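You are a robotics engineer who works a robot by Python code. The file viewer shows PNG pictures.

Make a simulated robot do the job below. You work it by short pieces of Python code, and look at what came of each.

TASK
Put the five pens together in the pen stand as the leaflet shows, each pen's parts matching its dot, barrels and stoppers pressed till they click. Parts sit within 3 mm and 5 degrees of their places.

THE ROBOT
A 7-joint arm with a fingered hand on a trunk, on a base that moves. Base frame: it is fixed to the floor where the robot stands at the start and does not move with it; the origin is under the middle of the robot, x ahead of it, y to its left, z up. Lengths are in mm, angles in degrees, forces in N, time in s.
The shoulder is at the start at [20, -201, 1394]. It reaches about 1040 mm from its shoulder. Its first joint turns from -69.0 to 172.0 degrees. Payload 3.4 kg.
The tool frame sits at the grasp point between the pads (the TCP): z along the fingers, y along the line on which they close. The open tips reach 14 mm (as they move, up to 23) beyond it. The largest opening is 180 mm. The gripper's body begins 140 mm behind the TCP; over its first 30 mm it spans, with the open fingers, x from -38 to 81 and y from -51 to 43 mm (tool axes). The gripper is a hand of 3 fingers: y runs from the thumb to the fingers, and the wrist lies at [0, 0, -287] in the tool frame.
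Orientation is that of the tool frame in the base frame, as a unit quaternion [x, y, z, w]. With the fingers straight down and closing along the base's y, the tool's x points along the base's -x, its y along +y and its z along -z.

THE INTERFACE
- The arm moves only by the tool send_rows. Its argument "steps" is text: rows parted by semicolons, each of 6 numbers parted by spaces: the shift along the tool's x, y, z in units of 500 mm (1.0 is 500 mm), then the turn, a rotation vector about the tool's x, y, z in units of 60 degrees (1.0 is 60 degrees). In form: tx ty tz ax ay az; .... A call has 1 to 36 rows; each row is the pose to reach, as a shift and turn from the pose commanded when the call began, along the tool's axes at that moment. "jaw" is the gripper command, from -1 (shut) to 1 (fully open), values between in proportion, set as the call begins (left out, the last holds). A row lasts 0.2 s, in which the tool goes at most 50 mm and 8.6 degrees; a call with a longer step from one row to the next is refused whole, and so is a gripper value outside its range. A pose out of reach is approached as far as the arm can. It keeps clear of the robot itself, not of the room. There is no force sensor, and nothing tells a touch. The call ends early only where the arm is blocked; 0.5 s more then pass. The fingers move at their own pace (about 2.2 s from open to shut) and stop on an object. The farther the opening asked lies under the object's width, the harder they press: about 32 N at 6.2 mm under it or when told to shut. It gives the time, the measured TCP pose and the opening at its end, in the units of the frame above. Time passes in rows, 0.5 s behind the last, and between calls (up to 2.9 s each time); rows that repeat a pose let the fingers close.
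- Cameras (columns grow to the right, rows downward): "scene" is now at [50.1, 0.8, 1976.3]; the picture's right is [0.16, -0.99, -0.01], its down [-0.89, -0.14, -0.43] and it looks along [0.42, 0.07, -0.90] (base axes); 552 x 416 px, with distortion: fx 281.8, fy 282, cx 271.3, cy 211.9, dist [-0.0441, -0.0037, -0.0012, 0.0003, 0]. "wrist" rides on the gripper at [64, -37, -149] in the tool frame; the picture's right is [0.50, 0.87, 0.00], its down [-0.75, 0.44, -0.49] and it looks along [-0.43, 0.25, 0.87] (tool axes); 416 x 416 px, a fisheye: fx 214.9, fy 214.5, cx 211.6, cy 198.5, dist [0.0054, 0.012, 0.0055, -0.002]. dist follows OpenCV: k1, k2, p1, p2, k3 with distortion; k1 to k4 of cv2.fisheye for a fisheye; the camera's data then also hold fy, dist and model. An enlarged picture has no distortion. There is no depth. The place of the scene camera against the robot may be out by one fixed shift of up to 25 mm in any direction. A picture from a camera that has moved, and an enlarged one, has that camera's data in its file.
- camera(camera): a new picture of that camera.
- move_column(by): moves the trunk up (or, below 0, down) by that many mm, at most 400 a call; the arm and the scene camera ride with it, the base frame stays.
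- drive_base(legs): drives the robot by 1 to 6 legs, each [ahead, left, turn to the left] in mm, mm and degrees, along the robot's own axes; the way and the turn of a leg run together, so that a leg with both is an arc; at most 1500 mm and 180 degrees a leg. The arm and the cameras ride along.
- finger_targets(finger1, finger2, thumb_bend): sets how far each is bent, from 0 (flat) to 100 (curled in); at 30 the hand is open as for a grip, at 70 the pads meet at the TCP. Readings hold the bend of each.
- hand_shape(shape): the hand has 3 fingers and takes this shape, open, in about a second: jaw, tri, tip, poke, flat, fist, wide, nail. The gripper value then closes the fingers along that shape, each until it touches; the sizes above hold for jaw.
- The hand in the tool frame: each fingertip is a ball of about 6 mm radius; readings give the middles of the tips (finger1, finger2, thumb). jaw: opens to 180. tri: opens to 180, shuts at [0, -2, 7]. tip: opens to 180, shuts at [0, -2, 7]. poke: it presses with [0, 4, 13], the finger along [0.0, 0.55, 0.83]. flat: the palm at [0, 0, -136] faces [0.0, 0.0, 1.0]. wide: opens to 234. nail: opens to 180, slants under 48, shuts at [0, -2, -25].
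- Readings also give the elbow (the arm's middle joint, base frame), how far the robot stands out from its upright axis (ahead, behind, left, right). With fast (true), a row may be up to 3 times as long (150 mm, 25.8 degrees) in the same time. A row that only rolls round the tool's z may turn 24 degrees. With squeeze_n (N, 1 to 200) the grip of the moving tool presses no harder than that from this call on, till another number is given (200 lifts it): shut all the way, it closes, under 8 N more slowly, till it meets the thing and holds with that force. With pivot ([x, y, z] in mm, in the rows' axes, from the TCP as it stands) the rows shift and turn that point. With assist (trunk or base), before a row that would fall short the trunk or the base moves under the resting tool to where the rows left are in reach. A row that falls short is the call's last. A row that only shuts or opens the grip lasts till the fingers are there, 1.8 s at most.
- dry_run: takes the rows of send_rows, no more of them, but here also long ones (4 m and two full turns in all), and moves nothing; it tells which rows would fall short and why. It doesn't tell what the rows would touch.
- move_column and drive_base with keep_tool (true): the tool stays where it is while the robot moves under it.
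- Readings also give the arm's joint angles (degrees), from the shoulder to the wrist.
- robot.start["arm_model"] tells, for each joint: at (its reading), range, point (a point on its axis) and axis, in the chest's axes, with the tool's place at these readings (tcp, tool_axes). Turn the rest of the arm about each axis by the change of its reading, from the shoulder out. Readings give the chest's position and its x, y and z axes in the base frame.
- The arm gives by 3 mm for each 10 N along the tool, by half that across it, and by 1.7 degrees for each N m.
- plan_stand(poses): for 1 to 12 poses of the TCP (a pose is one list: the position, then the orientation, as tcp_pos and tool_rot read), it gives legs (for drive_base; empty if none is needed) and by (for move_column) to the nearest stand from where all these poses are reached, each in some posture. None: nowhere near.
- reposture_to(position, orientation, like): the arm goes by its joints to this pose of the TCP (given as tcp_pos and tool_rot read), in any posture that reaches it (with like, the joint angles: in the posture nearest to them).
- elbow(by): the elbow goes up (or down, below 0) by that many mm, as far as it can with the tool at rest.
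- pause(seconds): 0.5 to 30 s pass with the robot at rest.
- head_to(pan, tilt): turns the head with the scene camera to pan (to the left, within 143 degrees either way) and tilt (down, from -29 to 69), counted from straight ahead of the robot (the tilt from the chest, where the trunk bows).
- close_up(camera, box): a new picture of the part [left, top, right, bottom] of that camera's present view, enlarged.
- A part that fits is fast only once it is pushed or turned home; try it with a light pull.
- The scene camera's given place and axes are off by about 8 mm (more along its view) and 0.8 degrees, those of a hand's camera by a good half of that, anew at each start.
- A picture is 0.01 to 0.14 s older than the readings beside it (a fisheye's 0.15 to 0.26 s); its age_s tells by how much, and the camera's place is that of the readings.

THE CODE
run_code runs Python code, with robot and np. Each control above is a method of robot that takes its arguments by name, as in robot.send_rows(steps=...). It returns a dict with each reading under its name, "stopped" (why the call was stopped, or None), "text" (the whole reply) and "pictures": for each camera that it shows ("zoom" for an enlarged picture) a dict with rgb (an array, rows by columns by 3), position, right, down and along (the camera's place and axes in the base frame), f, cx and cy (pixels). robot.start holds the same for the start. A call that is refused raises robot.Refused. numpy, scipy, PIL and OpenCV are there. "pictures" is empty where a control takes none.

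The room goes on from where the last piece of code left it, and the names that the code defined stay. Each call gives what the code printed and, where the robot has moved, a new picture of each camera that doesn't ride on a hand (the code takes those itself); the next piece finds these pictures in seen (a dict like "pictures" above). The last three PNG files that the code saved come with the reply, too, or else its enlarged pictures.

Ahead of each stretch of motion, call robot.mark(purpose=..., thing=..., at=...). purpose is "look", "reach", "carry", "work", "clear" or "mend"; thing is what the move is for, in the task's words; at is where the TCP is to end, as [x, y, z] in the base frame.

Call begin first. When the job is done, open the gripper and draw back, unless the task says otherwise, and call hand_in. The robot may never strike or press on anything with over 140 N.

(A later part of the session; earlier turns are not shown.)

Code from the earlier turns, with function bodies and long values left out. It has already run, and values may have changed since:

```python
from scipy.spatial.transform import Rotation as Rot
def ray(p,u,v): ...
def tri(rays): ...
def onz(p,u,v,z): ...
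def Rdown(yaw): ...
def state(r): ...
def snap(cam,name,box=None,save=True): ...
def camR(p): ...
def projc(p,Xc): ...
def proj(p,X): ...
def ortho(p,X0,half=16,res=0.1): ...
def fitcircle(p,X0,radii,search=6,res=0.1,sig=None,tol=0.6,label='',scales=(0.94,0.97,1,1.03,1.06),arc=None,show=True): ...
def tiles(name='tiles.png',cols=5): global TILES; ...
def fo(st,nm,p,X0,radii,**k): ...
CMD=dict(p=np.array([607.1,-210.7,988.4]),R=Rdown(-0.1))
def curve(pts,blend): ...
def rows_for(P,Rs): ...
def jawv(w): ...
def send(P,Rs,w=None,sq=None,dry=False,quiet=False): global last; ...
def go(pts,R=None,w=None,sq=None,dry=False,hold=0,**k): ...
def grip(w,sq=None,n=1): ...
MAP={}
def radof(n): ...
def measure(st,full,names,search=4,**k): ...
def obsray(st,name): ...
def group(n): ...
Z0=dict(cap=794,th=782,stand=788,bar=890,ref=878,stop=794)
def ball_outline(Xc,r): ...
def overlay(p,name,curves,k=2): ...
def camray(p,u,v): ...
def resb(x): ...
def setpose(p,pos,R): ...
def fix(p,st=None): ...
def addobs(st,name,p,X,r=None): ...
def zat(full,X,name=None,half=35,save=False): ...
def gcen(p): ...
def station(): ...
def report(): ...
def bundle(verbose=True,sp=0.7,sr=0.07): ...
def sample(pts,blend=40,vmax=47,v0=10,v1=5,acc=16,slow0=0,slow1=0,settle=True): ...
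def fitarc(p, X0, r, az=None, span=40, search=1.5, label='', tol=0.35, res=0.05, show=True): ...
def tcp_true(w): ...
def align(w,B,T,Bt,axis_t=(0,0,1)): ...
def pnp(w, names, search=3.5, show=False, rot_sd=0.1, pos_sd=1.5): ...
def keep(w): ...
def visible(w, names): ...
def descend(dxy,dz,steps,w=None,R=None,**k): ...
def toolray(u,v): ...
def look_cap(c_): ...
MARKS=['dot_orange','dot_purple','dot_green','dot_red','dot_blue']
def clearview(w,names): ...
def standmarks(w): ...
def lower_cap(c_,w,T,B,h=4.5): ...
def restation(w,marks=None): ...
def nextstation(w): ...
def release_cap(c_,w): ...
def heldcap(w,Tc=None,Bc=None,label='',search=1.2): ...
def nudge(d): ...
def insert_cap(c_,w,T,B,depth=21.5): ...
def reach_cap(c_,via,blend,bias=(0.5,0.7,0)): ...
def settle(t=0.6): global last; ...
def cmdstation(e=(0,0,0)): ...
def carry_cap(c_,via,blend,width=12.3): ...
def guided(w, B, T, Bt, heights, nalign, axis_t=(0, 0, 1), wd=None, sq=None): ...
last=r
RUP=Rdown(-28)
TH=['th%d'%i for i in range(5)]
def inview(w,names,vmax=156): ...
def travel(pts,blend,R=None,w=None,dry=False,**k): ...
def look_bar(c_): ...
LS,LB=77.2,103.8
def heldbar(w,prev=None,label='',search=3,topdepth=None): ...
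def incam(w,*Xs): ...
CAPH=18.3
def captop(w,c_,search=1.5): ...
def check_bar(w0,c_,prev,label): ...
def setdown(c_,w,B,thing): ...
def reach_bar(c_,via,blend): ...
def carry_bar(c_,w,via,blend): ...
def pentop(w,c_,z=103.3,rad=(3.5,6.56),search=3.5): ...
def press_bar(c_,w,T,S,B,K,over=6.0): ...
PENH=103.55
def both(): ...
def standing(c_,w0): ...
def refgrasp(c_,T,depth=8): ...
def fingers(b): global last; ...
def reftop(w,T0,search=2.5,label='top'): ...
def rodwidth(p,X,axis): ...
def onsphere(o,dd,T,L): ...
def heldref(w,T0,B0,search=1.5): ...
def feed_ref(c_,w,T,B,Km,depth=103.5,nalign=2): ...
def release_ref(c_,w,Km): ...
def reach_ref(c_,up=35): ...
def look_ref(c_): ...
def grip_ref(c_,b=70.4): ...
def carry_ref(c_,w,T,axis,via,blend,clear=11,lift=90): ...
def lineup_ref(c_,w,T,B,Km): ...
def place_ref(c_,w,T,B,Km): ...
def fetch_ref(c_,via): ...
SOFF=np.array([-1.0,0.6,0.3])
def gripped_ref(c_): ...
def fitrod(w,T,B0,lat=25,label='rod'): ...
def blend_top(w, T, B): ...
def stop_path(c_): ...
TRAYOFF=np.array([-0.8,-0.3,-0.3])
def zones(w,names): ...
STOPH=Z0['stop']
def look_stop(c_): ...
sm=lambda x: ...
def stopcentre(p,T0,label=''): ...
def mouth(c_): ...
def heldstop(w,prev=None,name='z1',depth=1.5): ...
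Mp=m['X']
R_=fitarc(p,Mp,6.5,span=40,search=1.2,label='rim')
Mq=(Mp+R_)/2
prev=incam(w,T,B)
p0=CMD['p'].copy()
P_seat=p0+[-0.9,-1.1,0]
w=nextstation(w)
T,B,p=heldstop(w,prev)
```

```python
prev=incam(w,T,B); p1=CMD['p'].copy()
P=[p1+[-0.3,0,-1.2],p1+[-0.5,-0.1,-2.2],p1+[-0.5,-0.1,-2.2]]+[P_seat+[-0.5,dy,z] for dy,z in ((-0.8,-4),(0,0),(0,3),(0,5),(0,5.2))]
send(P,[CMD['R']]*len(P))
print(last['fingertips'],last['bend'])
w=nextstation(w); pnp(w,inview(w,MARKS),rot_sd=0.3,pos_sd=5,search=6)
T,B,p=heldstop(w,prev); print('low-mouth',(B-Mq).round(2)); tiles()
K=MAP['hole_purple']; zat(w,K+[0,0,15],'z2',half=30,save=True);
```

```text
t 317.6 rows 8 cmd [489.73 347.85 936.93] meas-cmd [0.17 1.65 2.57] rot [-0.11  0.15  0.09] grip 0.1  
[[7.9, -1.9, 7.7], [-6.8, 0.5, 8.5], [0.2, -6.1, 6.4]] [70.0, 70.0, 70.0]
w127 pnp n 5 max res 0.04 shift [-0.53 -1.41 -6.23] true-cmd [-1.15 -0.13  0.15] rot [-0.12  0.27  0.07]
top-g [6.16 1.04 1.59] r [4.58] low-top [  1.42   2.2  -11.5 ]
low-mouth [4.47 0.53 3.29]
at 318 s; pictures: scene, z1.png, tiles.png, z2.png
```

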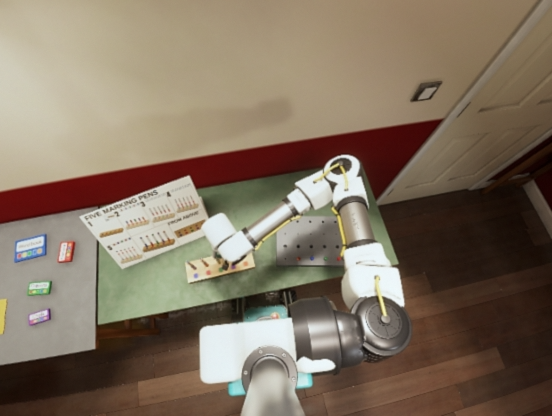

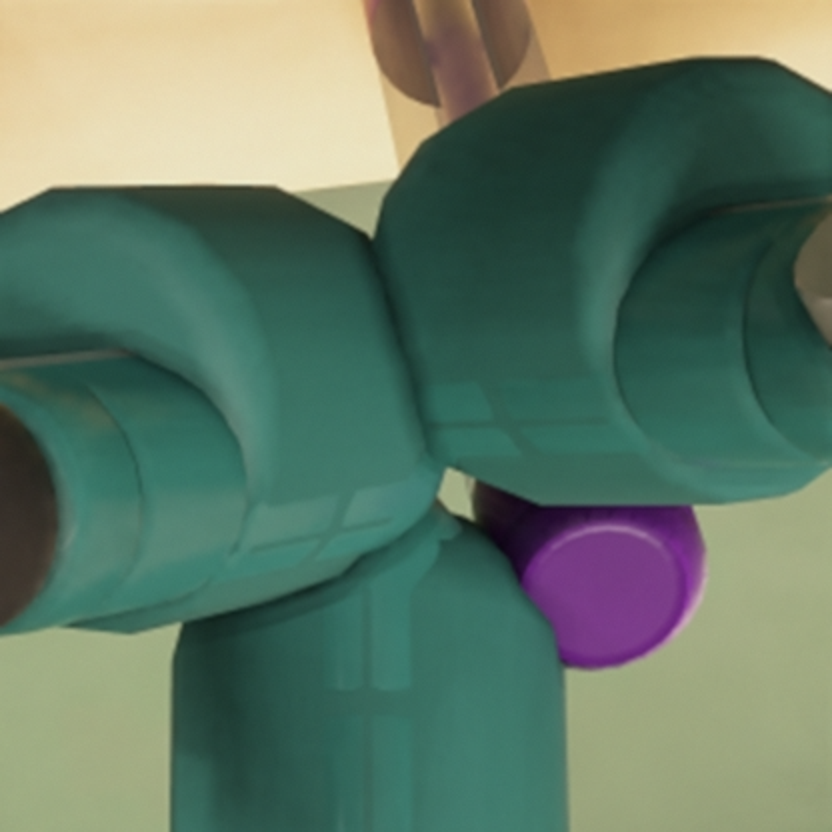

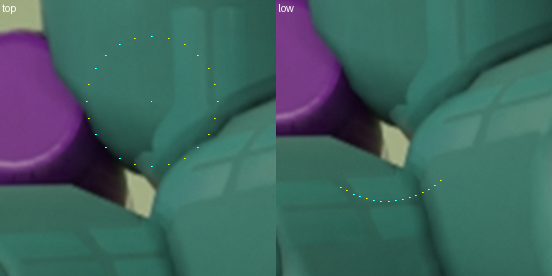

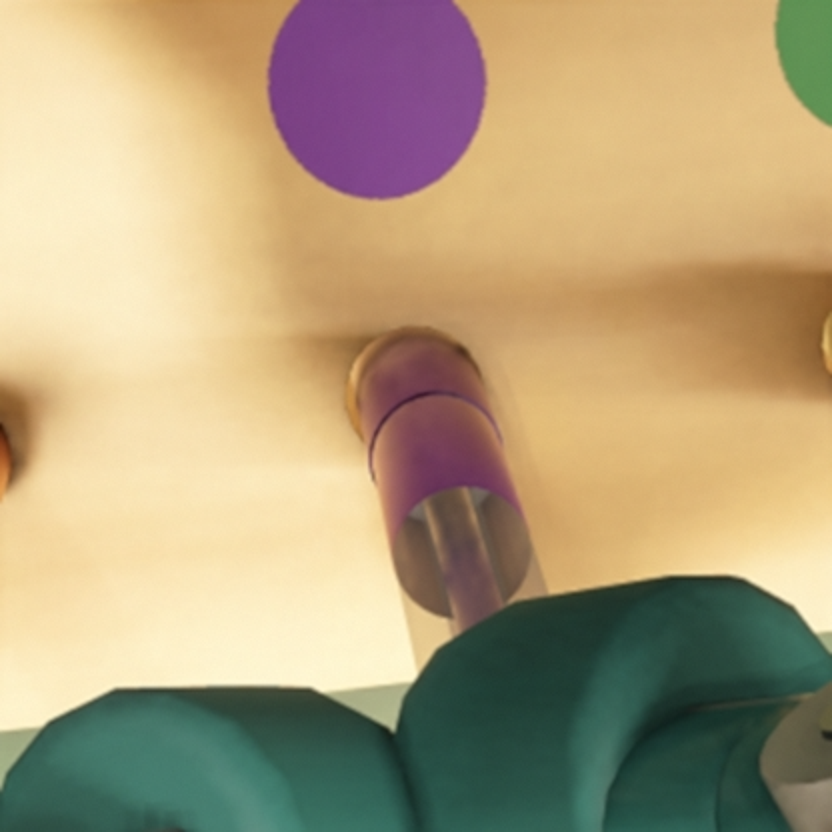

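```python
robot.mark(purpose='mend',thing='purple stopper',at=[490,348,937])
fingers(63.5); settle(0.6)
w=nextstation(w); pnp(w,inview(w,MARKS),rot_sd=0.3,pos_sd=3,search=4)
p=zat(w,Mq+[0,0,5],'z1',half=24,save=True)
f=fitcircle(p,Mq+[0,0,11.5],[4.7],search=5,tol=0.3,res=0.05,scales=(.97,1,1.03),label='top'); T=f['X']
E=fitarc(p,T-[0,0,11.5],6.45,span=60,search=2,label='low')
print('top-mouth',(T-Mq).round(2),f['r'],'low-top',(E-T).round(2),'g-mouth',(gcen(w)-Mq).round(2)); tiles()
zat(w,K+[0,0,15],'z2',half=30,save=True);
```

```text
t 318.5 bend [63.0, 63.0, 63.0] tips [[19.2, 10.3, 7.4], [-19.2, 11.2, 6.7], [-0.4, -22.1, 6.6]] radii [21.8 22.2 22.1] grip 23.3 None
w128 pnp n 5 max res 0.03 shift [0.54 0.39 0.51] true-cmd [-0.54  0.49  0.7 ] rot [-0.17  0.19  0.09]
top-mouth [-0.97  5.   11.5 ] [4.507] low-top [  0.96  -1.9  -11.5 ] g-mouth [-2.49 -2.1  13.76]
at 319 s; pictures: scene, z1.png, tiles.png, z2.png
```

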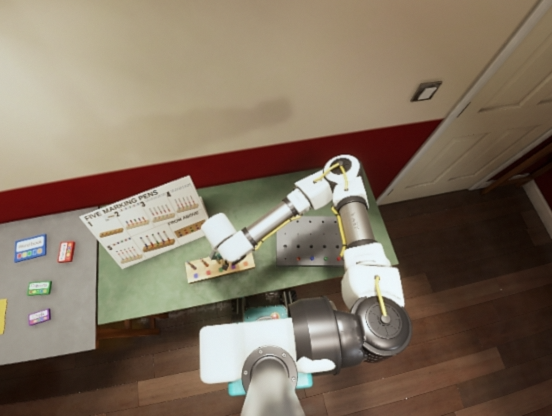

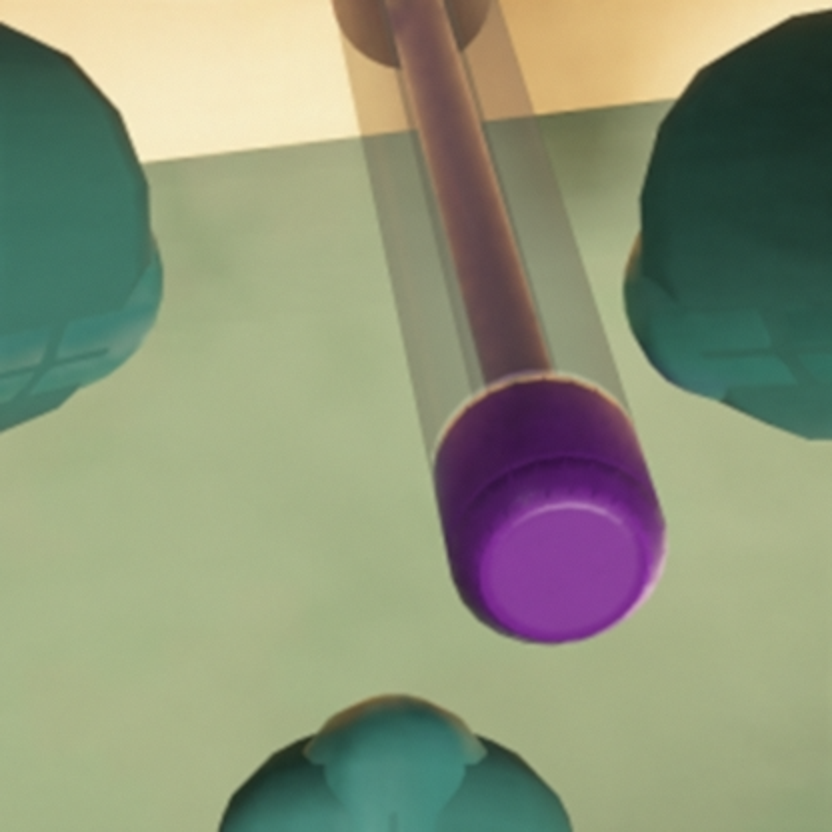

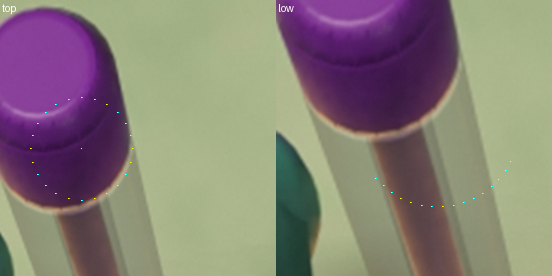

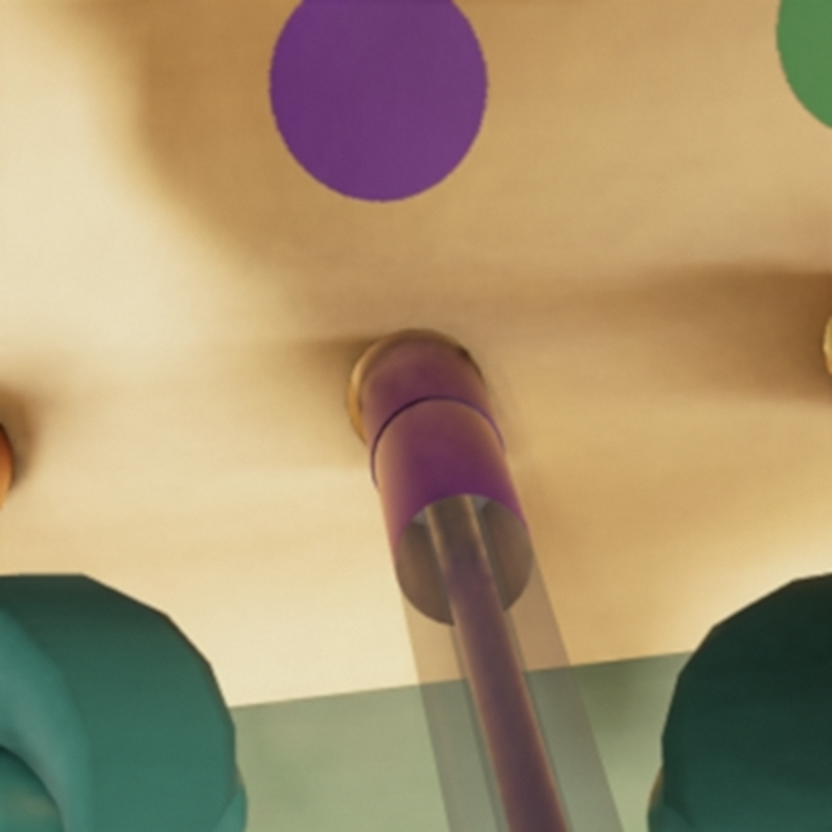

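```python
def standstop(w,c_,guess=(0,0),search=4,name='z1'):
    M=mouth(c_); T0=M+[guess[0],guess[1],11.5]
    p=zat(w,T0-[0,0,5],name,half=24,save=True)
    f=fitcircle(p,T0,[4.7],search=search,tol=0.3,res=0.05,scales=(.97,1,1.03),label='top'); T=f['X']
    E=fitarc(p,T-[0,0,11.5],6.45,span=60,search=2,label='low')
    print('top-mouth',(T-M).round(2),f['r'].round(2),'low-top',(E-T).round(2),'top-g',(T-gcen(w)).round(2))
    return T,E,p
T,B,p=standstop(w,'purple',(7,9))
K=MAP['hole_purple']+[0,0,CAPH]; p2=zat(w,K+[0,0,10],half=30)
S=fitarc(p2,K+[2,2.5,PENH-LS],6.55,span=60,search=2.5,label='sleeve'); print('sleeve-K',(S-K).round(2),'LS',LS); tiles()
print((CMD['R']*RUP.inv()).as_rotvec(degrees=True))
```

```text
top-mouth [ 7.18  9.22 11.5 ] [4.87] low-top [ -0.68  -0.46 -11.5 ] top-g [ 9.04 10.7  -2.26]
sleeve-K [ 2.72  3.64 26.35] LS 77.2
[ 2.588 -3.484  0.004]
at 319 s; pictures: z1.png, tiles.png
```

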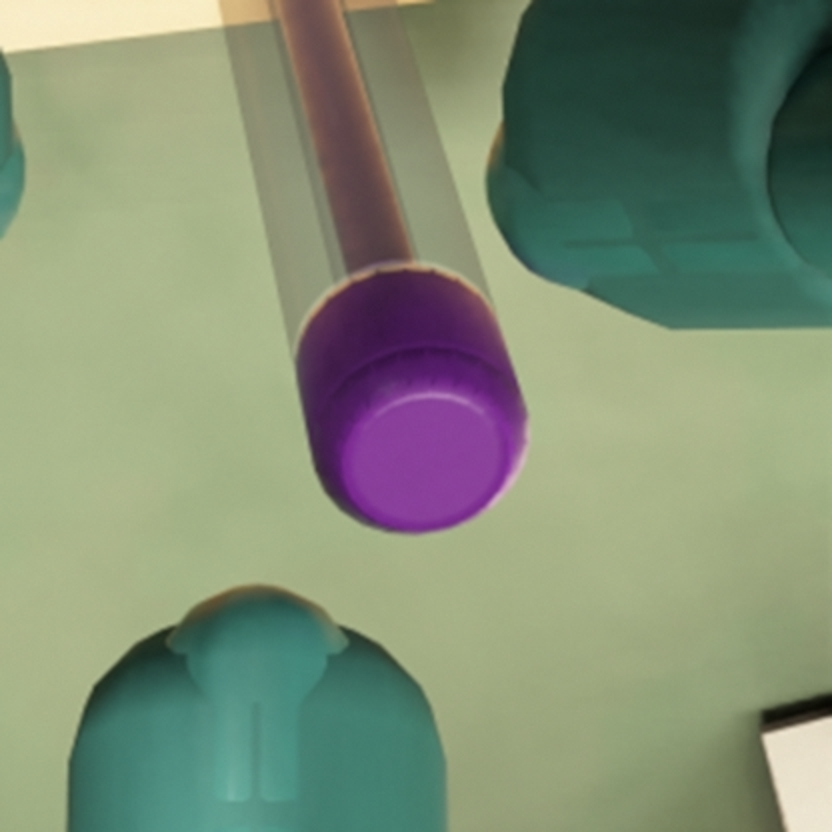

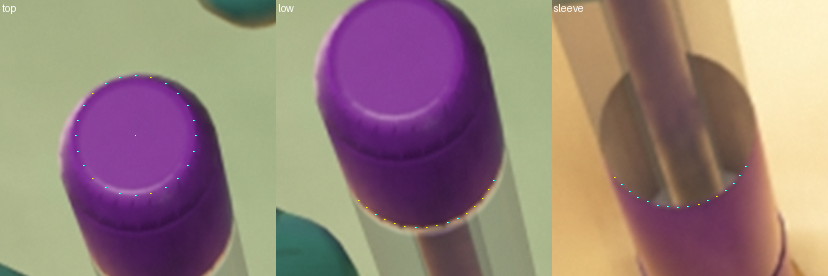

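```python
a=(T-S)/np.linalg.norm(T-S); ax=np.cross([0,0,1],a); Rl=Rot.from_rotvec(ax/np.linalg.norm(ax)*np.arcsin(np.linalg.norm(ax)))
Gt=T-a*6.3; e=tcp_true(w)-CMD['p']
Rg=Rl*RUP; off=Rg.apply(CMD['R'].inv().apply(gcen(w)-tcp_true(w)))
tgt=Gt-off-SOFF; print(tgt,off)
Tl,Sl=T.copy(),S.copy()
robot.mark(purpose='mend',thing='purple stopper',at=[round(float(x)) for x in tgt])
go([tgt],R=Rg,w=28,v0=2.5,v1=2,vmax=4); settle(0.5)
w=cmdstation(SOFF); pnp(w,inview(w,MARKS),rot_sd=0.2,pos_sd=3,search=4)
T,B,p=standstop(w,'purple',(7,9)); print(last['fingertips'],last['shape'],'grip point-g',(T-a*6.3-gcen(w)).round(2)); tiles()
```

```text
[499.719 358.834 928.785] [-0.39  -0.478 -7.274]
t 320.7 rows 6 cmd [499.72 358.83 928.79] meas-cmd [0.58 1.57 1.01] rot [0.12 0.24 0.08] grip 27.1  
w129 pnp n 5 max res 0.05 shift [0.27 0.16 0.34] true-cmd [-0.73  0.9   0.63] rot [-0.    0.24  0.05]
top-mouth [ 7.38  8.84 11.5 ] [4.94] low-top [ -1.2   -0.54 -11.5 ] top-g [ 0.26 -0.31  5.95]
[[17.2, 9.7, 7.3], [-17.5, 9.5, 7.3], [-0.4, -20.3, 8.2]] jaw grip point-g [-0.06 -0.71 -0.33]
at 321 s; pictures: scene, z1.png, tiles.png
```

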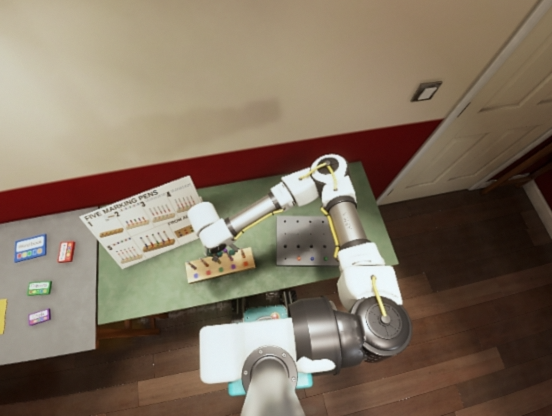

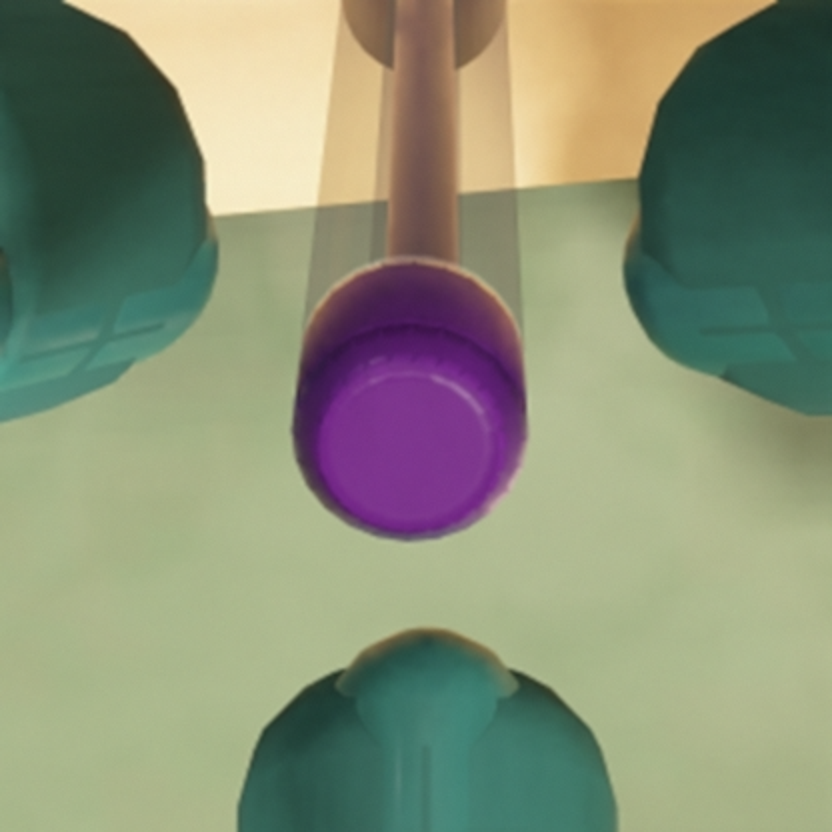

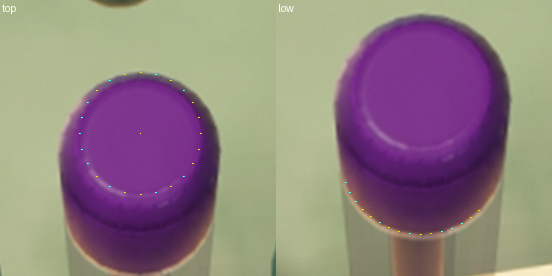

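```python
grip(10.5,sq=200); print(last['fingertips'],last['bend'])
w=nextstation(w); pnp(w,inview(w,MARKS),rot_sd=0.2,pos_sd=2,search=4)
T,B,p=standstop(w,'purple',(7,9))
p2=zat(w,K+[0,0,10],half=30); S=fitarc(p2,K+[2.5,3.3,PENH-LS],6.55,span=60,search=2.5,label='sleeve'); print('sleeve-K',(S-K).round(2)); tiles()
```

```text
t 322.3 rows 1 cmd [499.72 358.83 928.79] meas-cmd [0.28 1.27 1.01] rot [-0.02  0.15 -0.02] grip 10.8  
[[11.1, 5.9, 7.9], [-11.1, 5.9, 8.2], [-0.3, -11.8, 6.6]] [67.0, 67.0, 67.0]
w130 pnp n 5 max res 0.06 shift [ 0.03 -0.32 -0.08] true-cmd [-0.74  0.82  0.52] rot [0.03 0.25 0.06]
top-mouth [ 8.52 10.   11.5 ] [4.89] low-top [ -0.8   -0.58 -11.5 ] top-g [1.4  0.93 6.06]
sleeve-K [ 3.22  4.1  26.35]
at 322 s; pictures: scene, z1.png, tiles.png
```

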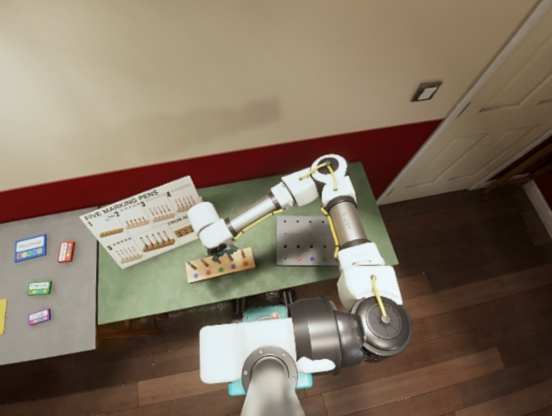

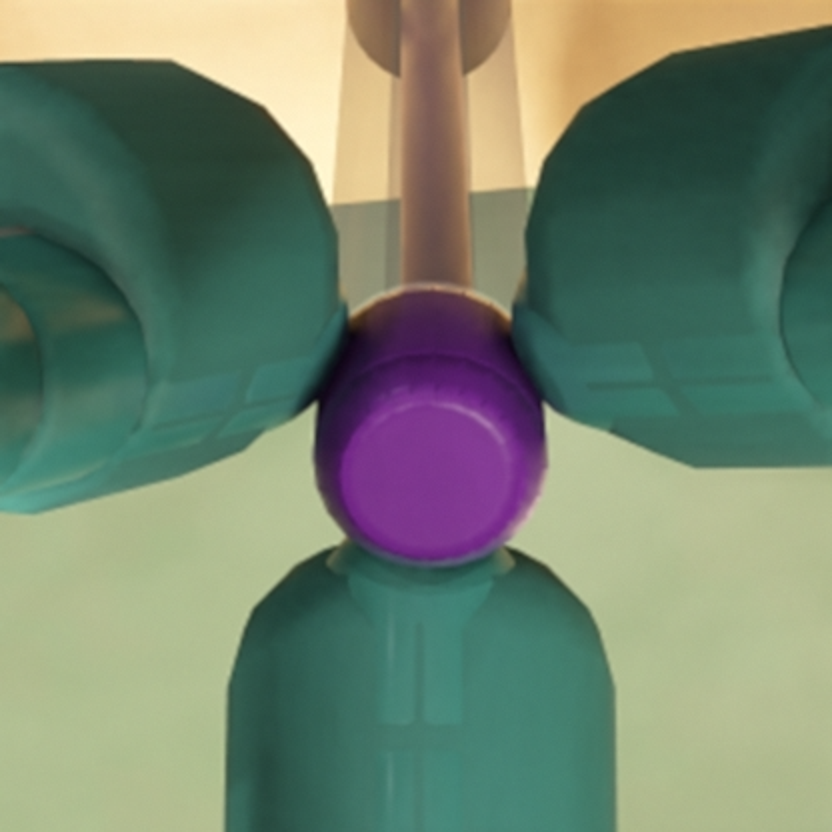

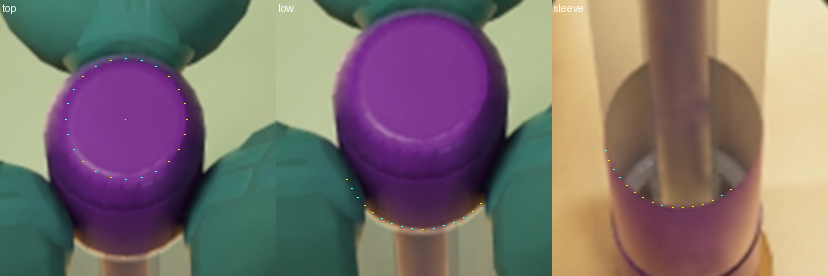

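```python
a=(T-S)/np.linalg.norm(T-S); Kp=S-a*(PENH-LS); print((Kp-K).round(2))
prev=incam(w,T,B); prevS=incam(w,S)[0]
robot.mark(purpose='work',thing='purple stopper',at=[492,350,934])
guided(w,Kp,T,K,[0.2,0.3,0.5,0.8,2.5,4.6,5.2],4); settle(0.5); print(last['fingertips'],last['bend'])
def pullcheck(w0,c_,prev,lift=5):
    w=nextstation(w0); pnp(w,inview(w,MARKS),rot_sd=0.2,pos_sd=3,search=4)
    T,B,p=heldstop(w,prev); M=mouth(c_); K=MAP['hole_'+c_]+[0,0,CAPH]
    p2=zat(w,K+[0,0,10],'z2',half=30,save=True)
    # the near edge of the sleeve and of the cap's top: where they would be unlifted, and lifted
    ax=np.r_[B[:2]-K[:2],0]/135
    S=fitarc(p2,K+ax*55+[0,0,PENH-LS+lift],6.55,span=60,search=2.5,label='sleeve')
    C=fitarc(p2,K+ax*30+[0,0,lift],6.6,span=60,search=2,label='cap')
    print('low-mouth',(B-M).round(2),'sleeve-K (if lifted)',(S-K).round(2),'cap-K (if lifted)',(C-K).round(2)); tiles()
    return w,T,B,S
w,T,B,S=pullcheck(w,'purple',prev)
```

```text
[1.65 2.35 0.1 ]
t 324.3 rows 7 cmd [491.13 348.76 934.24] meas-cmd [1.27 1.54 1.76] rot [-0.01  0.37 -0.  ] grip 11.6  
[[10.5, 5.7, 8.0], [-10.4, 5.6, 9.0], [0.4, -11.5, 7.7]] [68.0, 67.0, 68.0]
w131 pnp n 5 max res 0.03 shift [0.03 0.41 0.64] true-cmd [-0.65  0.85  1.18] rot [-0.05  0.3   0.07]
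top-g [1.53 0.3  6.18] r [4.9] low-top [ -0.34   0.12 -11.5 ]
low-mouth [ 0.23 -0.08  6.22] sleeve-K (if lifted) [ 0.45  0.23 31.35] cap-K (if lifted) [0.45 0.36 5.  ]
at 325 s; pictures: scene, z1.png, z2.png, tiles.png
```

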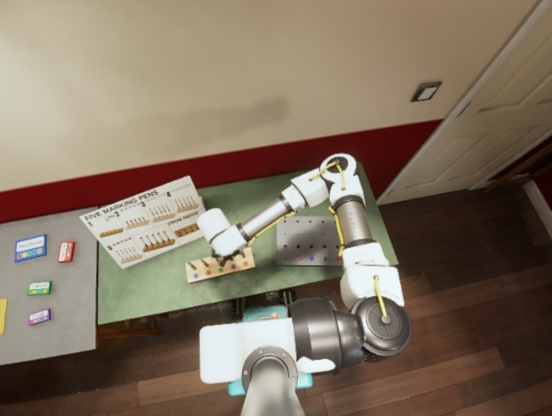

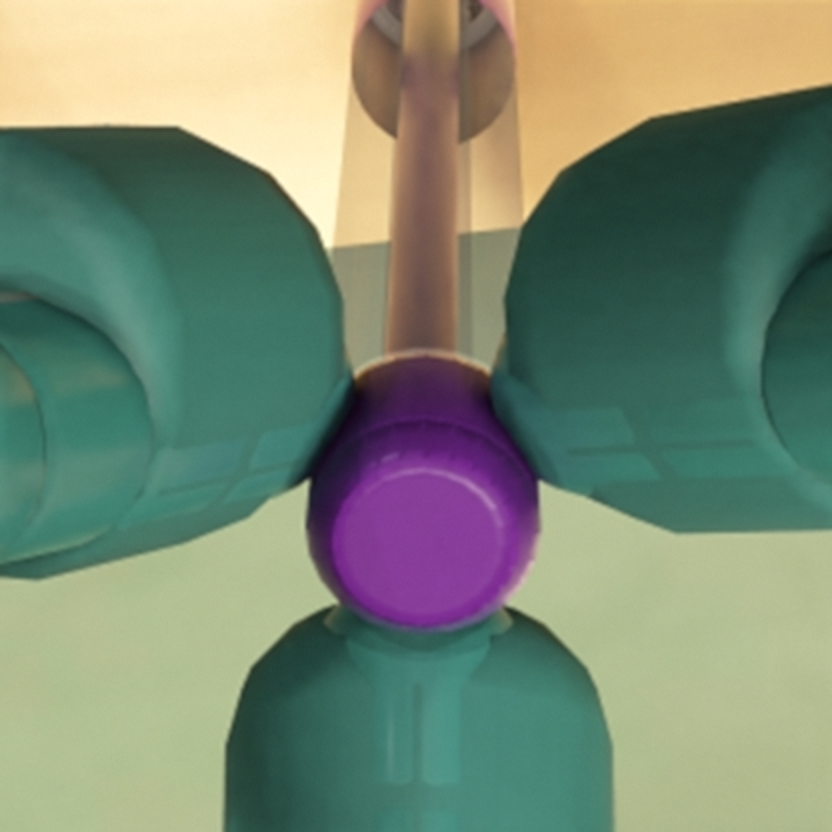

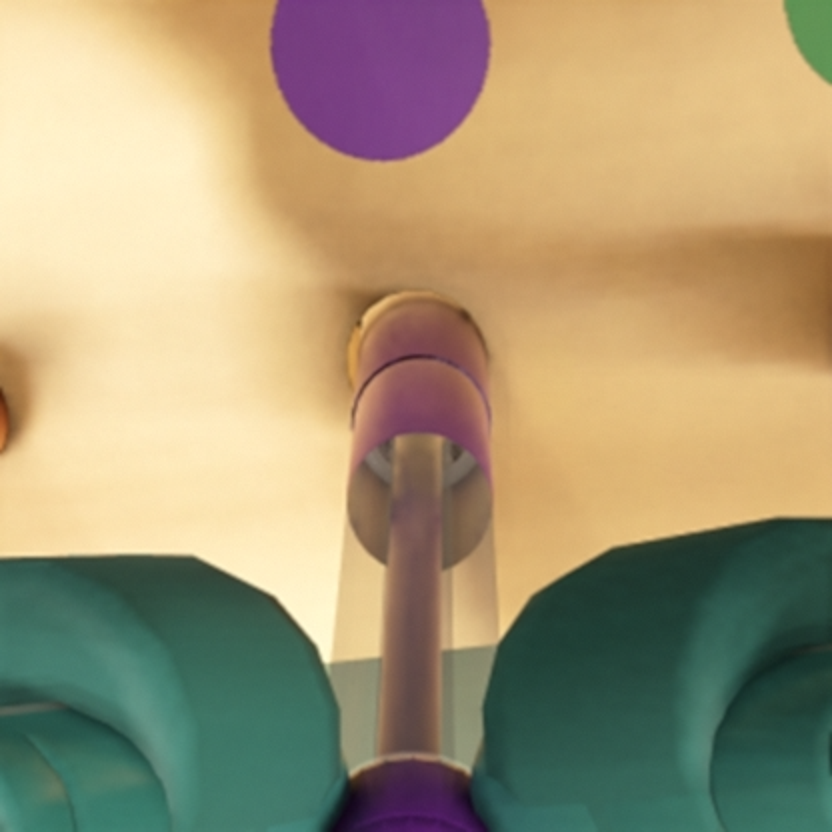

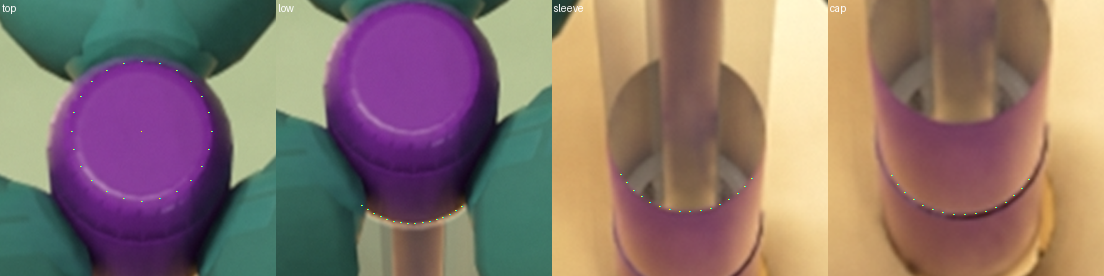

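```python
robot.mark(purpose='carry',thing='purple pen',at=[491,349,928])
p0=CMD['p'].copy(); d=np.array([-0.2,0,-6.5])
send([p0+d*u for u in (0.4,0.85,1)],[CMD['R']]*3)
robot.mark(purpose='clear',thing='purple pen',at=[491,349,928])
grip(26); print(last['fingertips'])
w=nextstation(w); pnp(w,inview(w,MARKS),rot_sd=0.2,pos_sd=3,search=4)
T,B,p=standstop(w,'purple'); tiles()
def stop_tgt(c_,h=10.8):
    return np.r_[MAP['stop_'+c_][:2],Z0['th']+h+7.3]-TRAYOFF
tgt=stop_tgt('orange')
pts=[CMD['p']+[0,0,42],np.array([510,230,966.]),np.array([503,125,880.]),tgt+[5,0,42],tgt]
travel(pts,[25,60,60,25],R=RUP,dry=True);
```

```text
t 325.8 rows 3 cmd [490.93 348.76 927.74] meas-cmd [-0.73  2.74  1.36] rot [-0.01  0.37 -0.  ] grip 12.4  
t 326.6 rows 1 cmd [490.93 348.76 927.74] meas-cmd [-0.83  2.74  1.16] rot [-0.01  0.37 -0.  ] grip 28.3  
[[16.8, 10.4, 7.0], [-17.3, 10.6, 7.0], [-0.1, -19.8, 6.9]]
w132 pnp n 5 max res 0.13 shift [-0.52  0.58 -0.33] true-cmd [-1.17  1.26  0.86] rot [-0.15  0.41  0.09]
top-mouth [ 1.04 -0.56 11.5 ] [4.96] low-top [ -0.84   0.06 -11.5 ] top-g [ 2.73 -0.46  6.79]
every row is in reach
fingertips at the last pose, as now bent (base frame): [[458.0, 89.0, 805.0], [488.0, 73.0, 804.0], [459.0, 54.0, 804.0]]
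at 327 s; pictures: scene, z1.png, tiles.png
```

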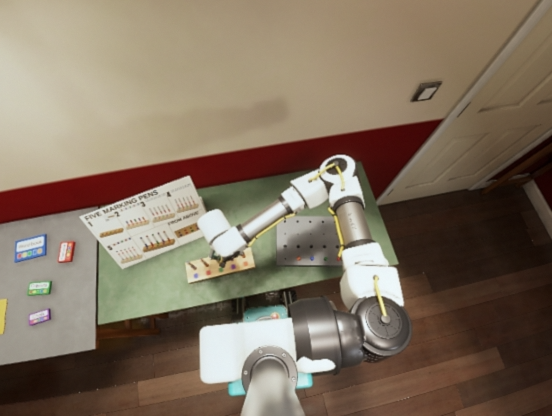

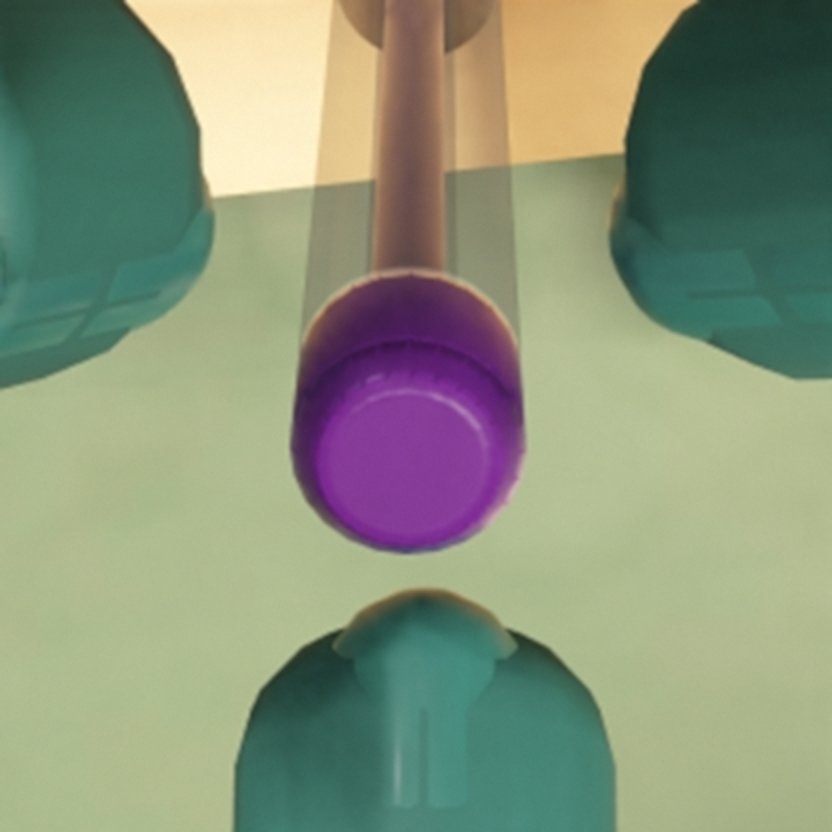

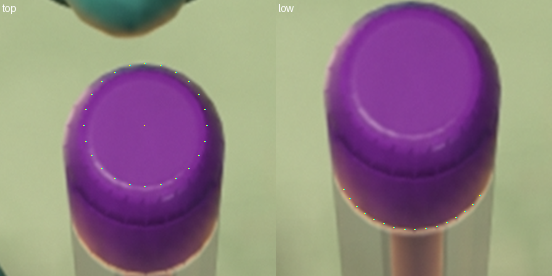

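```python
robot.mark(purpose='reach',thing='orange stopper',at=[round(float(x)) for x in tgt])
travel(pts,[22,60,60,25],R=RUP,w=26); settle(0.5)
def look2(c_):
    w=cmdstation(TRAYOFF); names=zones(w,TH); print(names)
    pnp(w,names,rot_sd=0.12,pos_sd=1.5,search=4)
    C=MAP['stop_'+c_]; p=zat(w,C-[0,0,3],'z1',half=24,save=True)
    X=stopcentre(p,C); print('centre-g',(X-gcen(w))[:2].round(2),'centre-map',(X-C)[:2].round(2),'balls over tray',round(gcen(w)[2]-Z0['th'],2),last['fingertips']); tiles()
    return w,X
w,X=look2('orange')
```

```text
t 330.2 rows 16 cmd [468.56  70.23 810.54] meas-cmd [-0.46  2.37  1.86] rot [-0.06  0.25  0.09] grip 27.7  
['th0', 'th2', 'th4']
w133 pnp n 3 max res 0.02 shift [ 0.38 -0.13 -0.53] true-cmd [-0.4  -0.23 -0.82] rot [0.1  0.18 0.16]
outer [6.687] low-outer [-0.2   0.02 -8.3 ]
centre-g [-0.6  -0.66] centre-map [-0.23 -0.58] balls over tray 10.28 [[16.8, 10.4, 7.0], [-17.1, 9.0, 7.4], [-0.1, -19.8, 6.9]]
at 331 s; pictures: scene, z1.png, tiles.png
```

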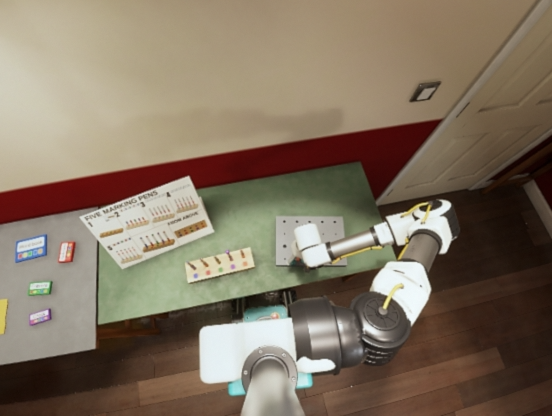

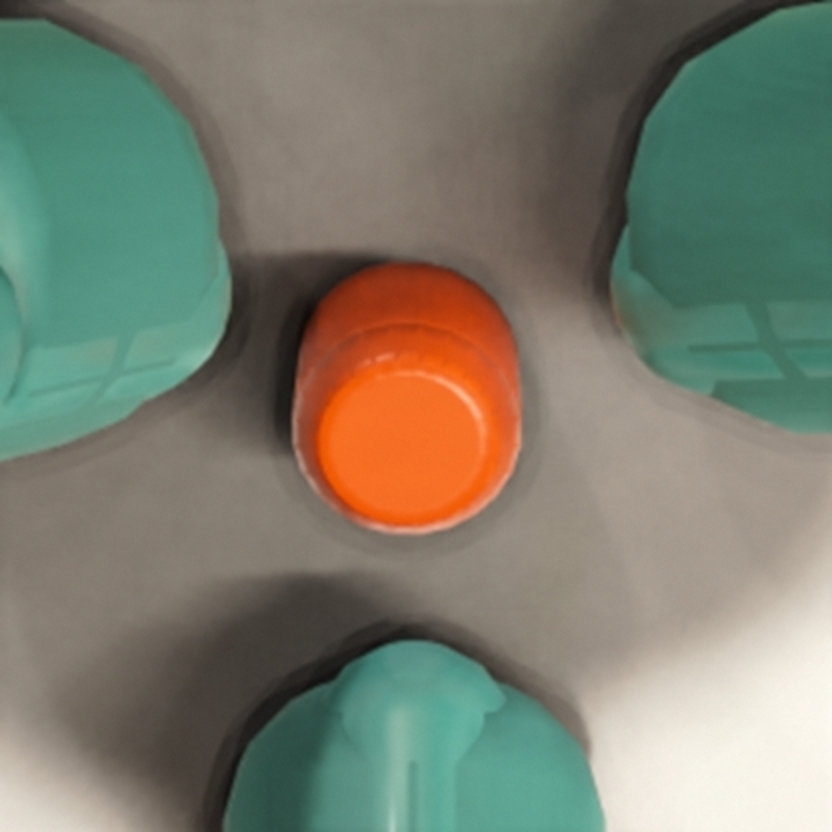

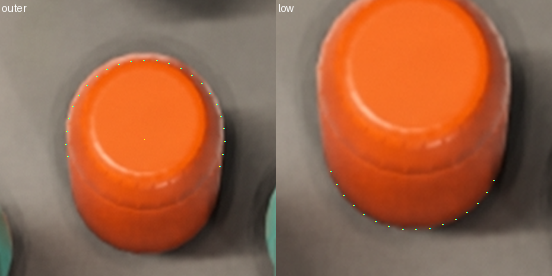

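```python
g=gcen(w); d=np.r_[(X-g)[:2]-[0.5,0.6],9.9-(g[2]-Z0['th'])]; print(d)
nudge(d); grip(9.8); print(last['fingertips'],last['bend'])
w=nextstation(w); pnp(w,zones(w,TH),rot_sd=0.12,pos_sd=1.5,search=4)
dep=STOPH-gcen(w)[2]; T,B,p=heldstop(w,depth=dep); print('low-start',(B-X)[:2].round(2)); tiles()
```

```text
[-1.104 -1.261 -0.383]
t 331.2 rows 1 cmd [467.45  68.97 810.16] meas-cmd [1.15 1.73 2.34] rot [-0.08  0.14  0.09] grip 27.7  
t 332.7 rows 1 cmd [467.45  68.97 810.16] meas-cmd [1.05 1.73 2.34] rot [-0.06  0.25  0.09] grip 14.3  
[[7.5, 5.2, 5.6], [-9.7, 4.7, 5.5], [0.3, -9.2, 5.4]] [69.0, 69.0, 67.0]
w134 pnp n 3 max res 0.02 shift [-0.18  0.38  0.32] true-cmd [-0.58  0.09 -0.49] rot [0.08 0.12 0.15]
top-g [2.28 1.26 1.37] r [4.72] low-top [ -0.88  -0.74 -11.5 ]
low-start [0.73 0.24]
at 333 s; pictures: scene, z1.png, tiles.png
```

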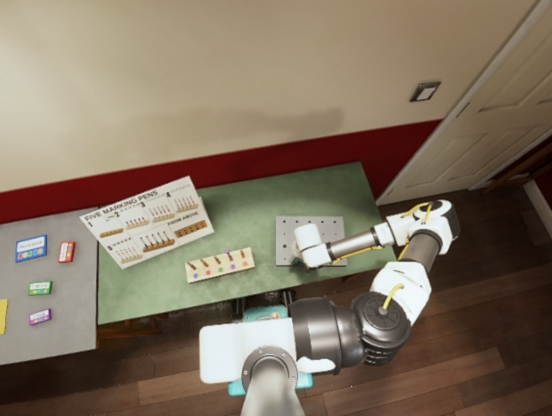

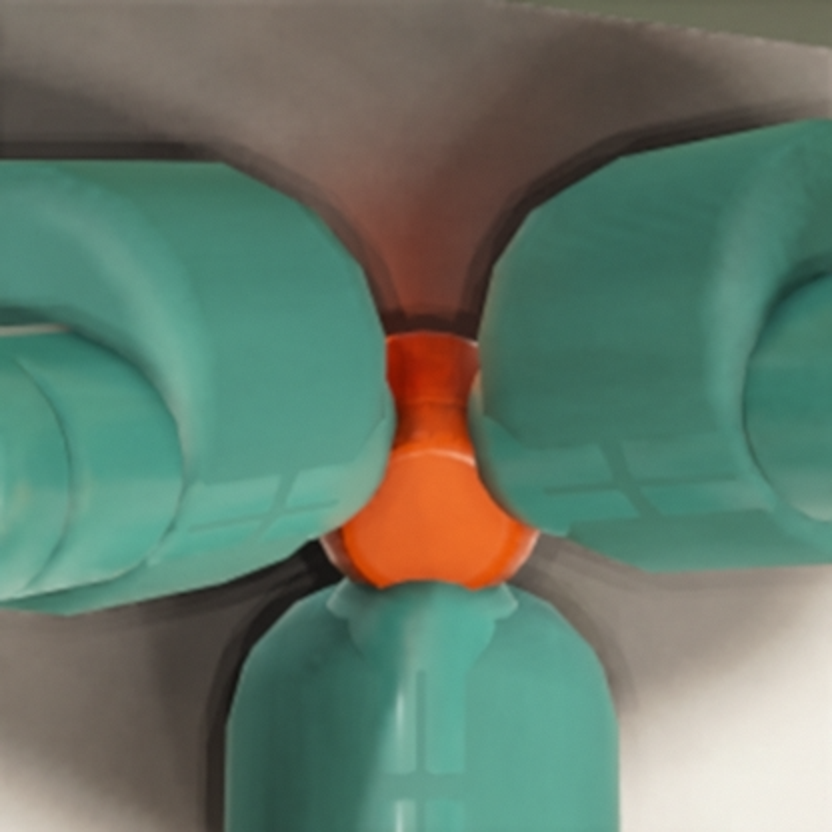

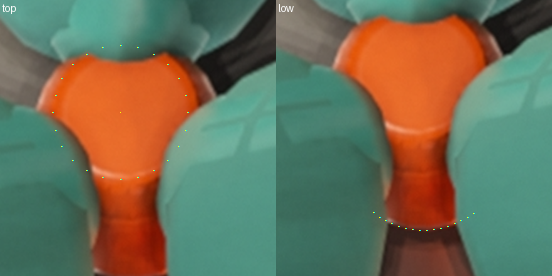

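```python
robot.mark(purpose='mend',thing='orange stopper',at=[467,69,810])
fingers(64.5)
w,X=look2('orange')
```

```text
t 333.8 bend [64.0, 64.0, 63.0] tips [[17.9, 9.9, 6.2], [-16.4, 9.9, 6.9], [0.1, -19.2, 6.4]] radii [20.5 19.2 19.2] grip 20.1 None
['th0', 'th2', 'th4']
w135 pnp n 3 max res 0.02 shift [ 0.22  0.4  -0.2 ] true-cmd [-0.58  0.07 -0.5 ] rot [0.09 0.12 0.16]
outer [6.681] low-outer [-0.22  0.   -8.3 ]
centre-g [0.58 0.21] centre-map [-0.31 -0.68] balls over tray 10.22 [[17.9, 9.9, 6.2], [-16.4, 9.9, 6.9], [0.1, -19.2, 6.4]]
at 334 s; pictures: scene, z1.png, tiles.png
```

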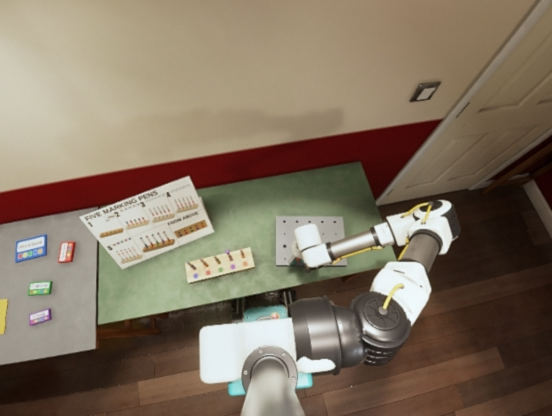

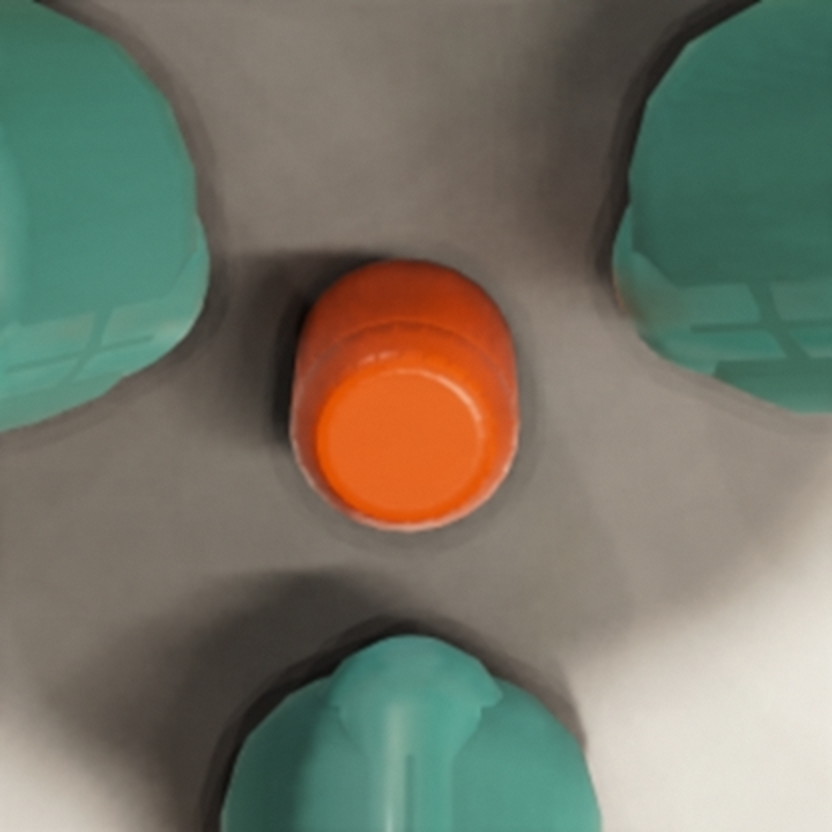

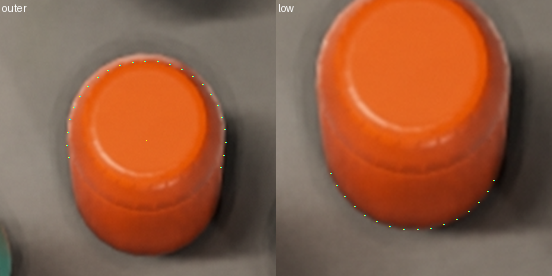

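```python
robot.mark(purpose='reach',thing='orange stopper',at=[467,69,810])
send([CMD['p']+[0.1,-0.3,-0.3]],[CMD['R']],sq=5)
fingers(68.8); settle(0.6); print(last['fingertips'],last['bend'])
w=nextstation(w); pnp(w,zones(w,TH),rot_sd=0.12,pos_sd=1.5,search=4)
dep=STOPH-gcen(w)[2]; T,B,p=heldstop(w,depth=dep); print('low-start',(B-X)[:2].round(2)); tiles()
```

```text
t 334.4 rows 1 cmd [467.55  68.67 809.86] meas-cmd [0.15 1.53 1.04] rot [-0.06  0.25  0.09] grip 20.1  
t 335.7 bend [68.0, 68.0, 68.0] tips [[9.3, 5.6, 7.2], [-9.5, 6.0, 6.1], [0.0, -11.4, 6.9]] radii [10.9 11.2 11.4] grip 5.2 None
[[11.1, 5.3, 8.4], [-8.6, 6.3, 7.2], [-0.4, -11.4, 7.9]] [67.0, 68.0, 69.0]
w136 pnp n 3 max res 0.03 shift [-0.18 -0.75  0.23] true-cmd [-0.72 -0.37 -0.26] rot [0.04 0.15 0.12]
top-g [0.23 0.31 1.44] r [4.81] low-top [  0.26   0.6  -11.5 ]
low-start [-0.15 -0.03]
at 336 s; pictures: scene, z1.png, tiles.png
```

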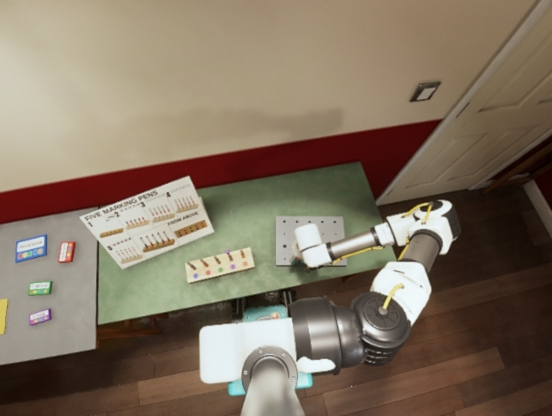

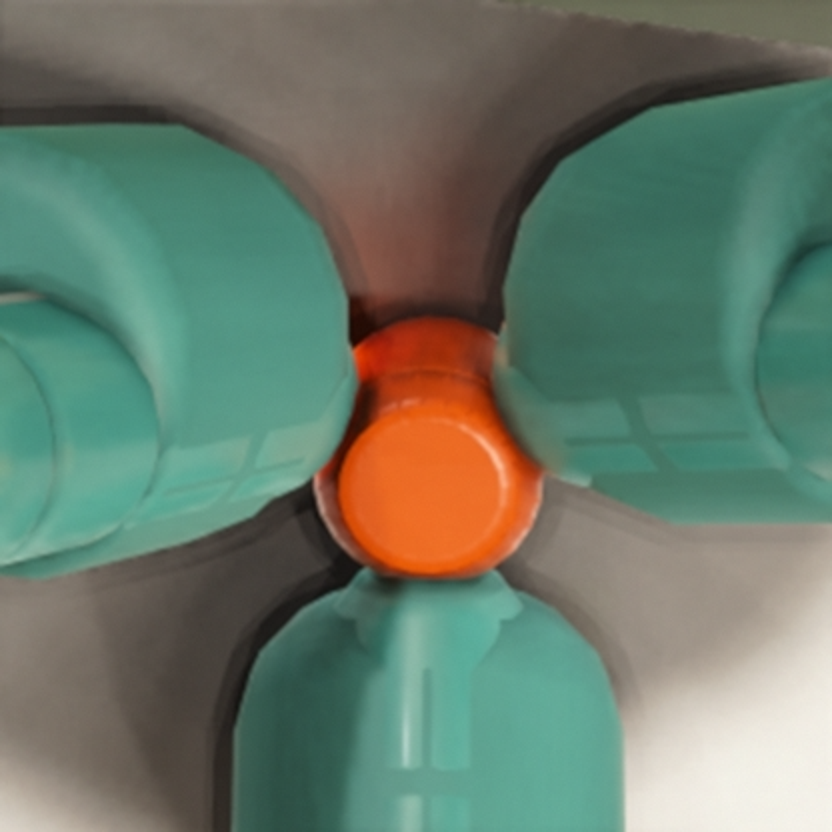

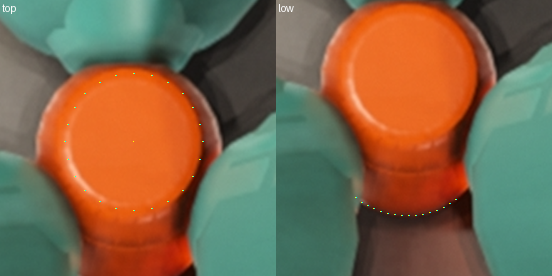

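```python
def carry_to(c_,prev,dry=False):
    M=mouth(c_); hov=M+[3,0,26+17.3]-SOFF
    pts=[CMD['p']+[0,0,22],CMD['p']+[5,0,45],np.array([503,125,882.]),np.array([510,230,968.])]
    if c_!='orange': pts+=[hov+[0,0,9]]
    pts+=[hov]; bl=[10,20,60,60 if c_!='orange' else 40]+([20] if c_!='orange' else [])
    if dry: return travel(pts,bl,dry=True,v0=5,slow0=8)
    robot.mark(purpose='carry',thing=c_+' stopper',at=[round(float(x)) for x in hov])
    travel(pts,bl,v0=5,slow0=8); settle(0.5); print(last['fingertips'],last['bend'])
    w=cmdstation(SOFF); pnp(w,inview(w,MARKS),rot_sd=0.15,pos_sd=2,search=4)
    T,B,p=heldstop(w,prev)
    m=pentop(w,c_,z=PENH); print('mouth-map',(m['X']-M).round(2),m['r'].round(2),m['n'],round(float(m['rms']),3)); tiles()
    return w,T,B,m['X']
prev=incam(w,T,B)
r=carry_to('orange',prev,dry=True)
if 'every row is in reach' in r['text']:
    w,T,B,Mp=carry_to('orange',prev)
```

```text
every row is in reach
fingertips at the last pose, as now bent (base frame): [[497.0, 310.0, 953.0], [514.0, 301.0, 954.0], [498.0, 290.0, 953.0]]
t 339.6 rows 15 cmd [503.24 298.18 959.59] meas-cmd [-0.04  0.92  3.21] rot [-0.08  0.14  0.09] grip 4.7  
[[11.1, 5.3, 8.4], [-8.6, 6.3, 7.2], [-0.4, -11.4, 7.9]] [67.0, 68.0, 69.0]
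w137 pnp n 5 max res 0.09 shift [ 0.51 -0.1   1.61] true-cmd [-0.46  0.51  1.92] rot [-0.03  0.14  0.12]
top-g [0.03 0.64 1.44] r [4.54] low-top [  0.94  -0.06 -11.5 ]
mouth-map [ 0.15  0.52 -0.  ] [3.47 6.51] 222 0.049
at 340 s; pictures: scene, z1.png, tiles.png
```

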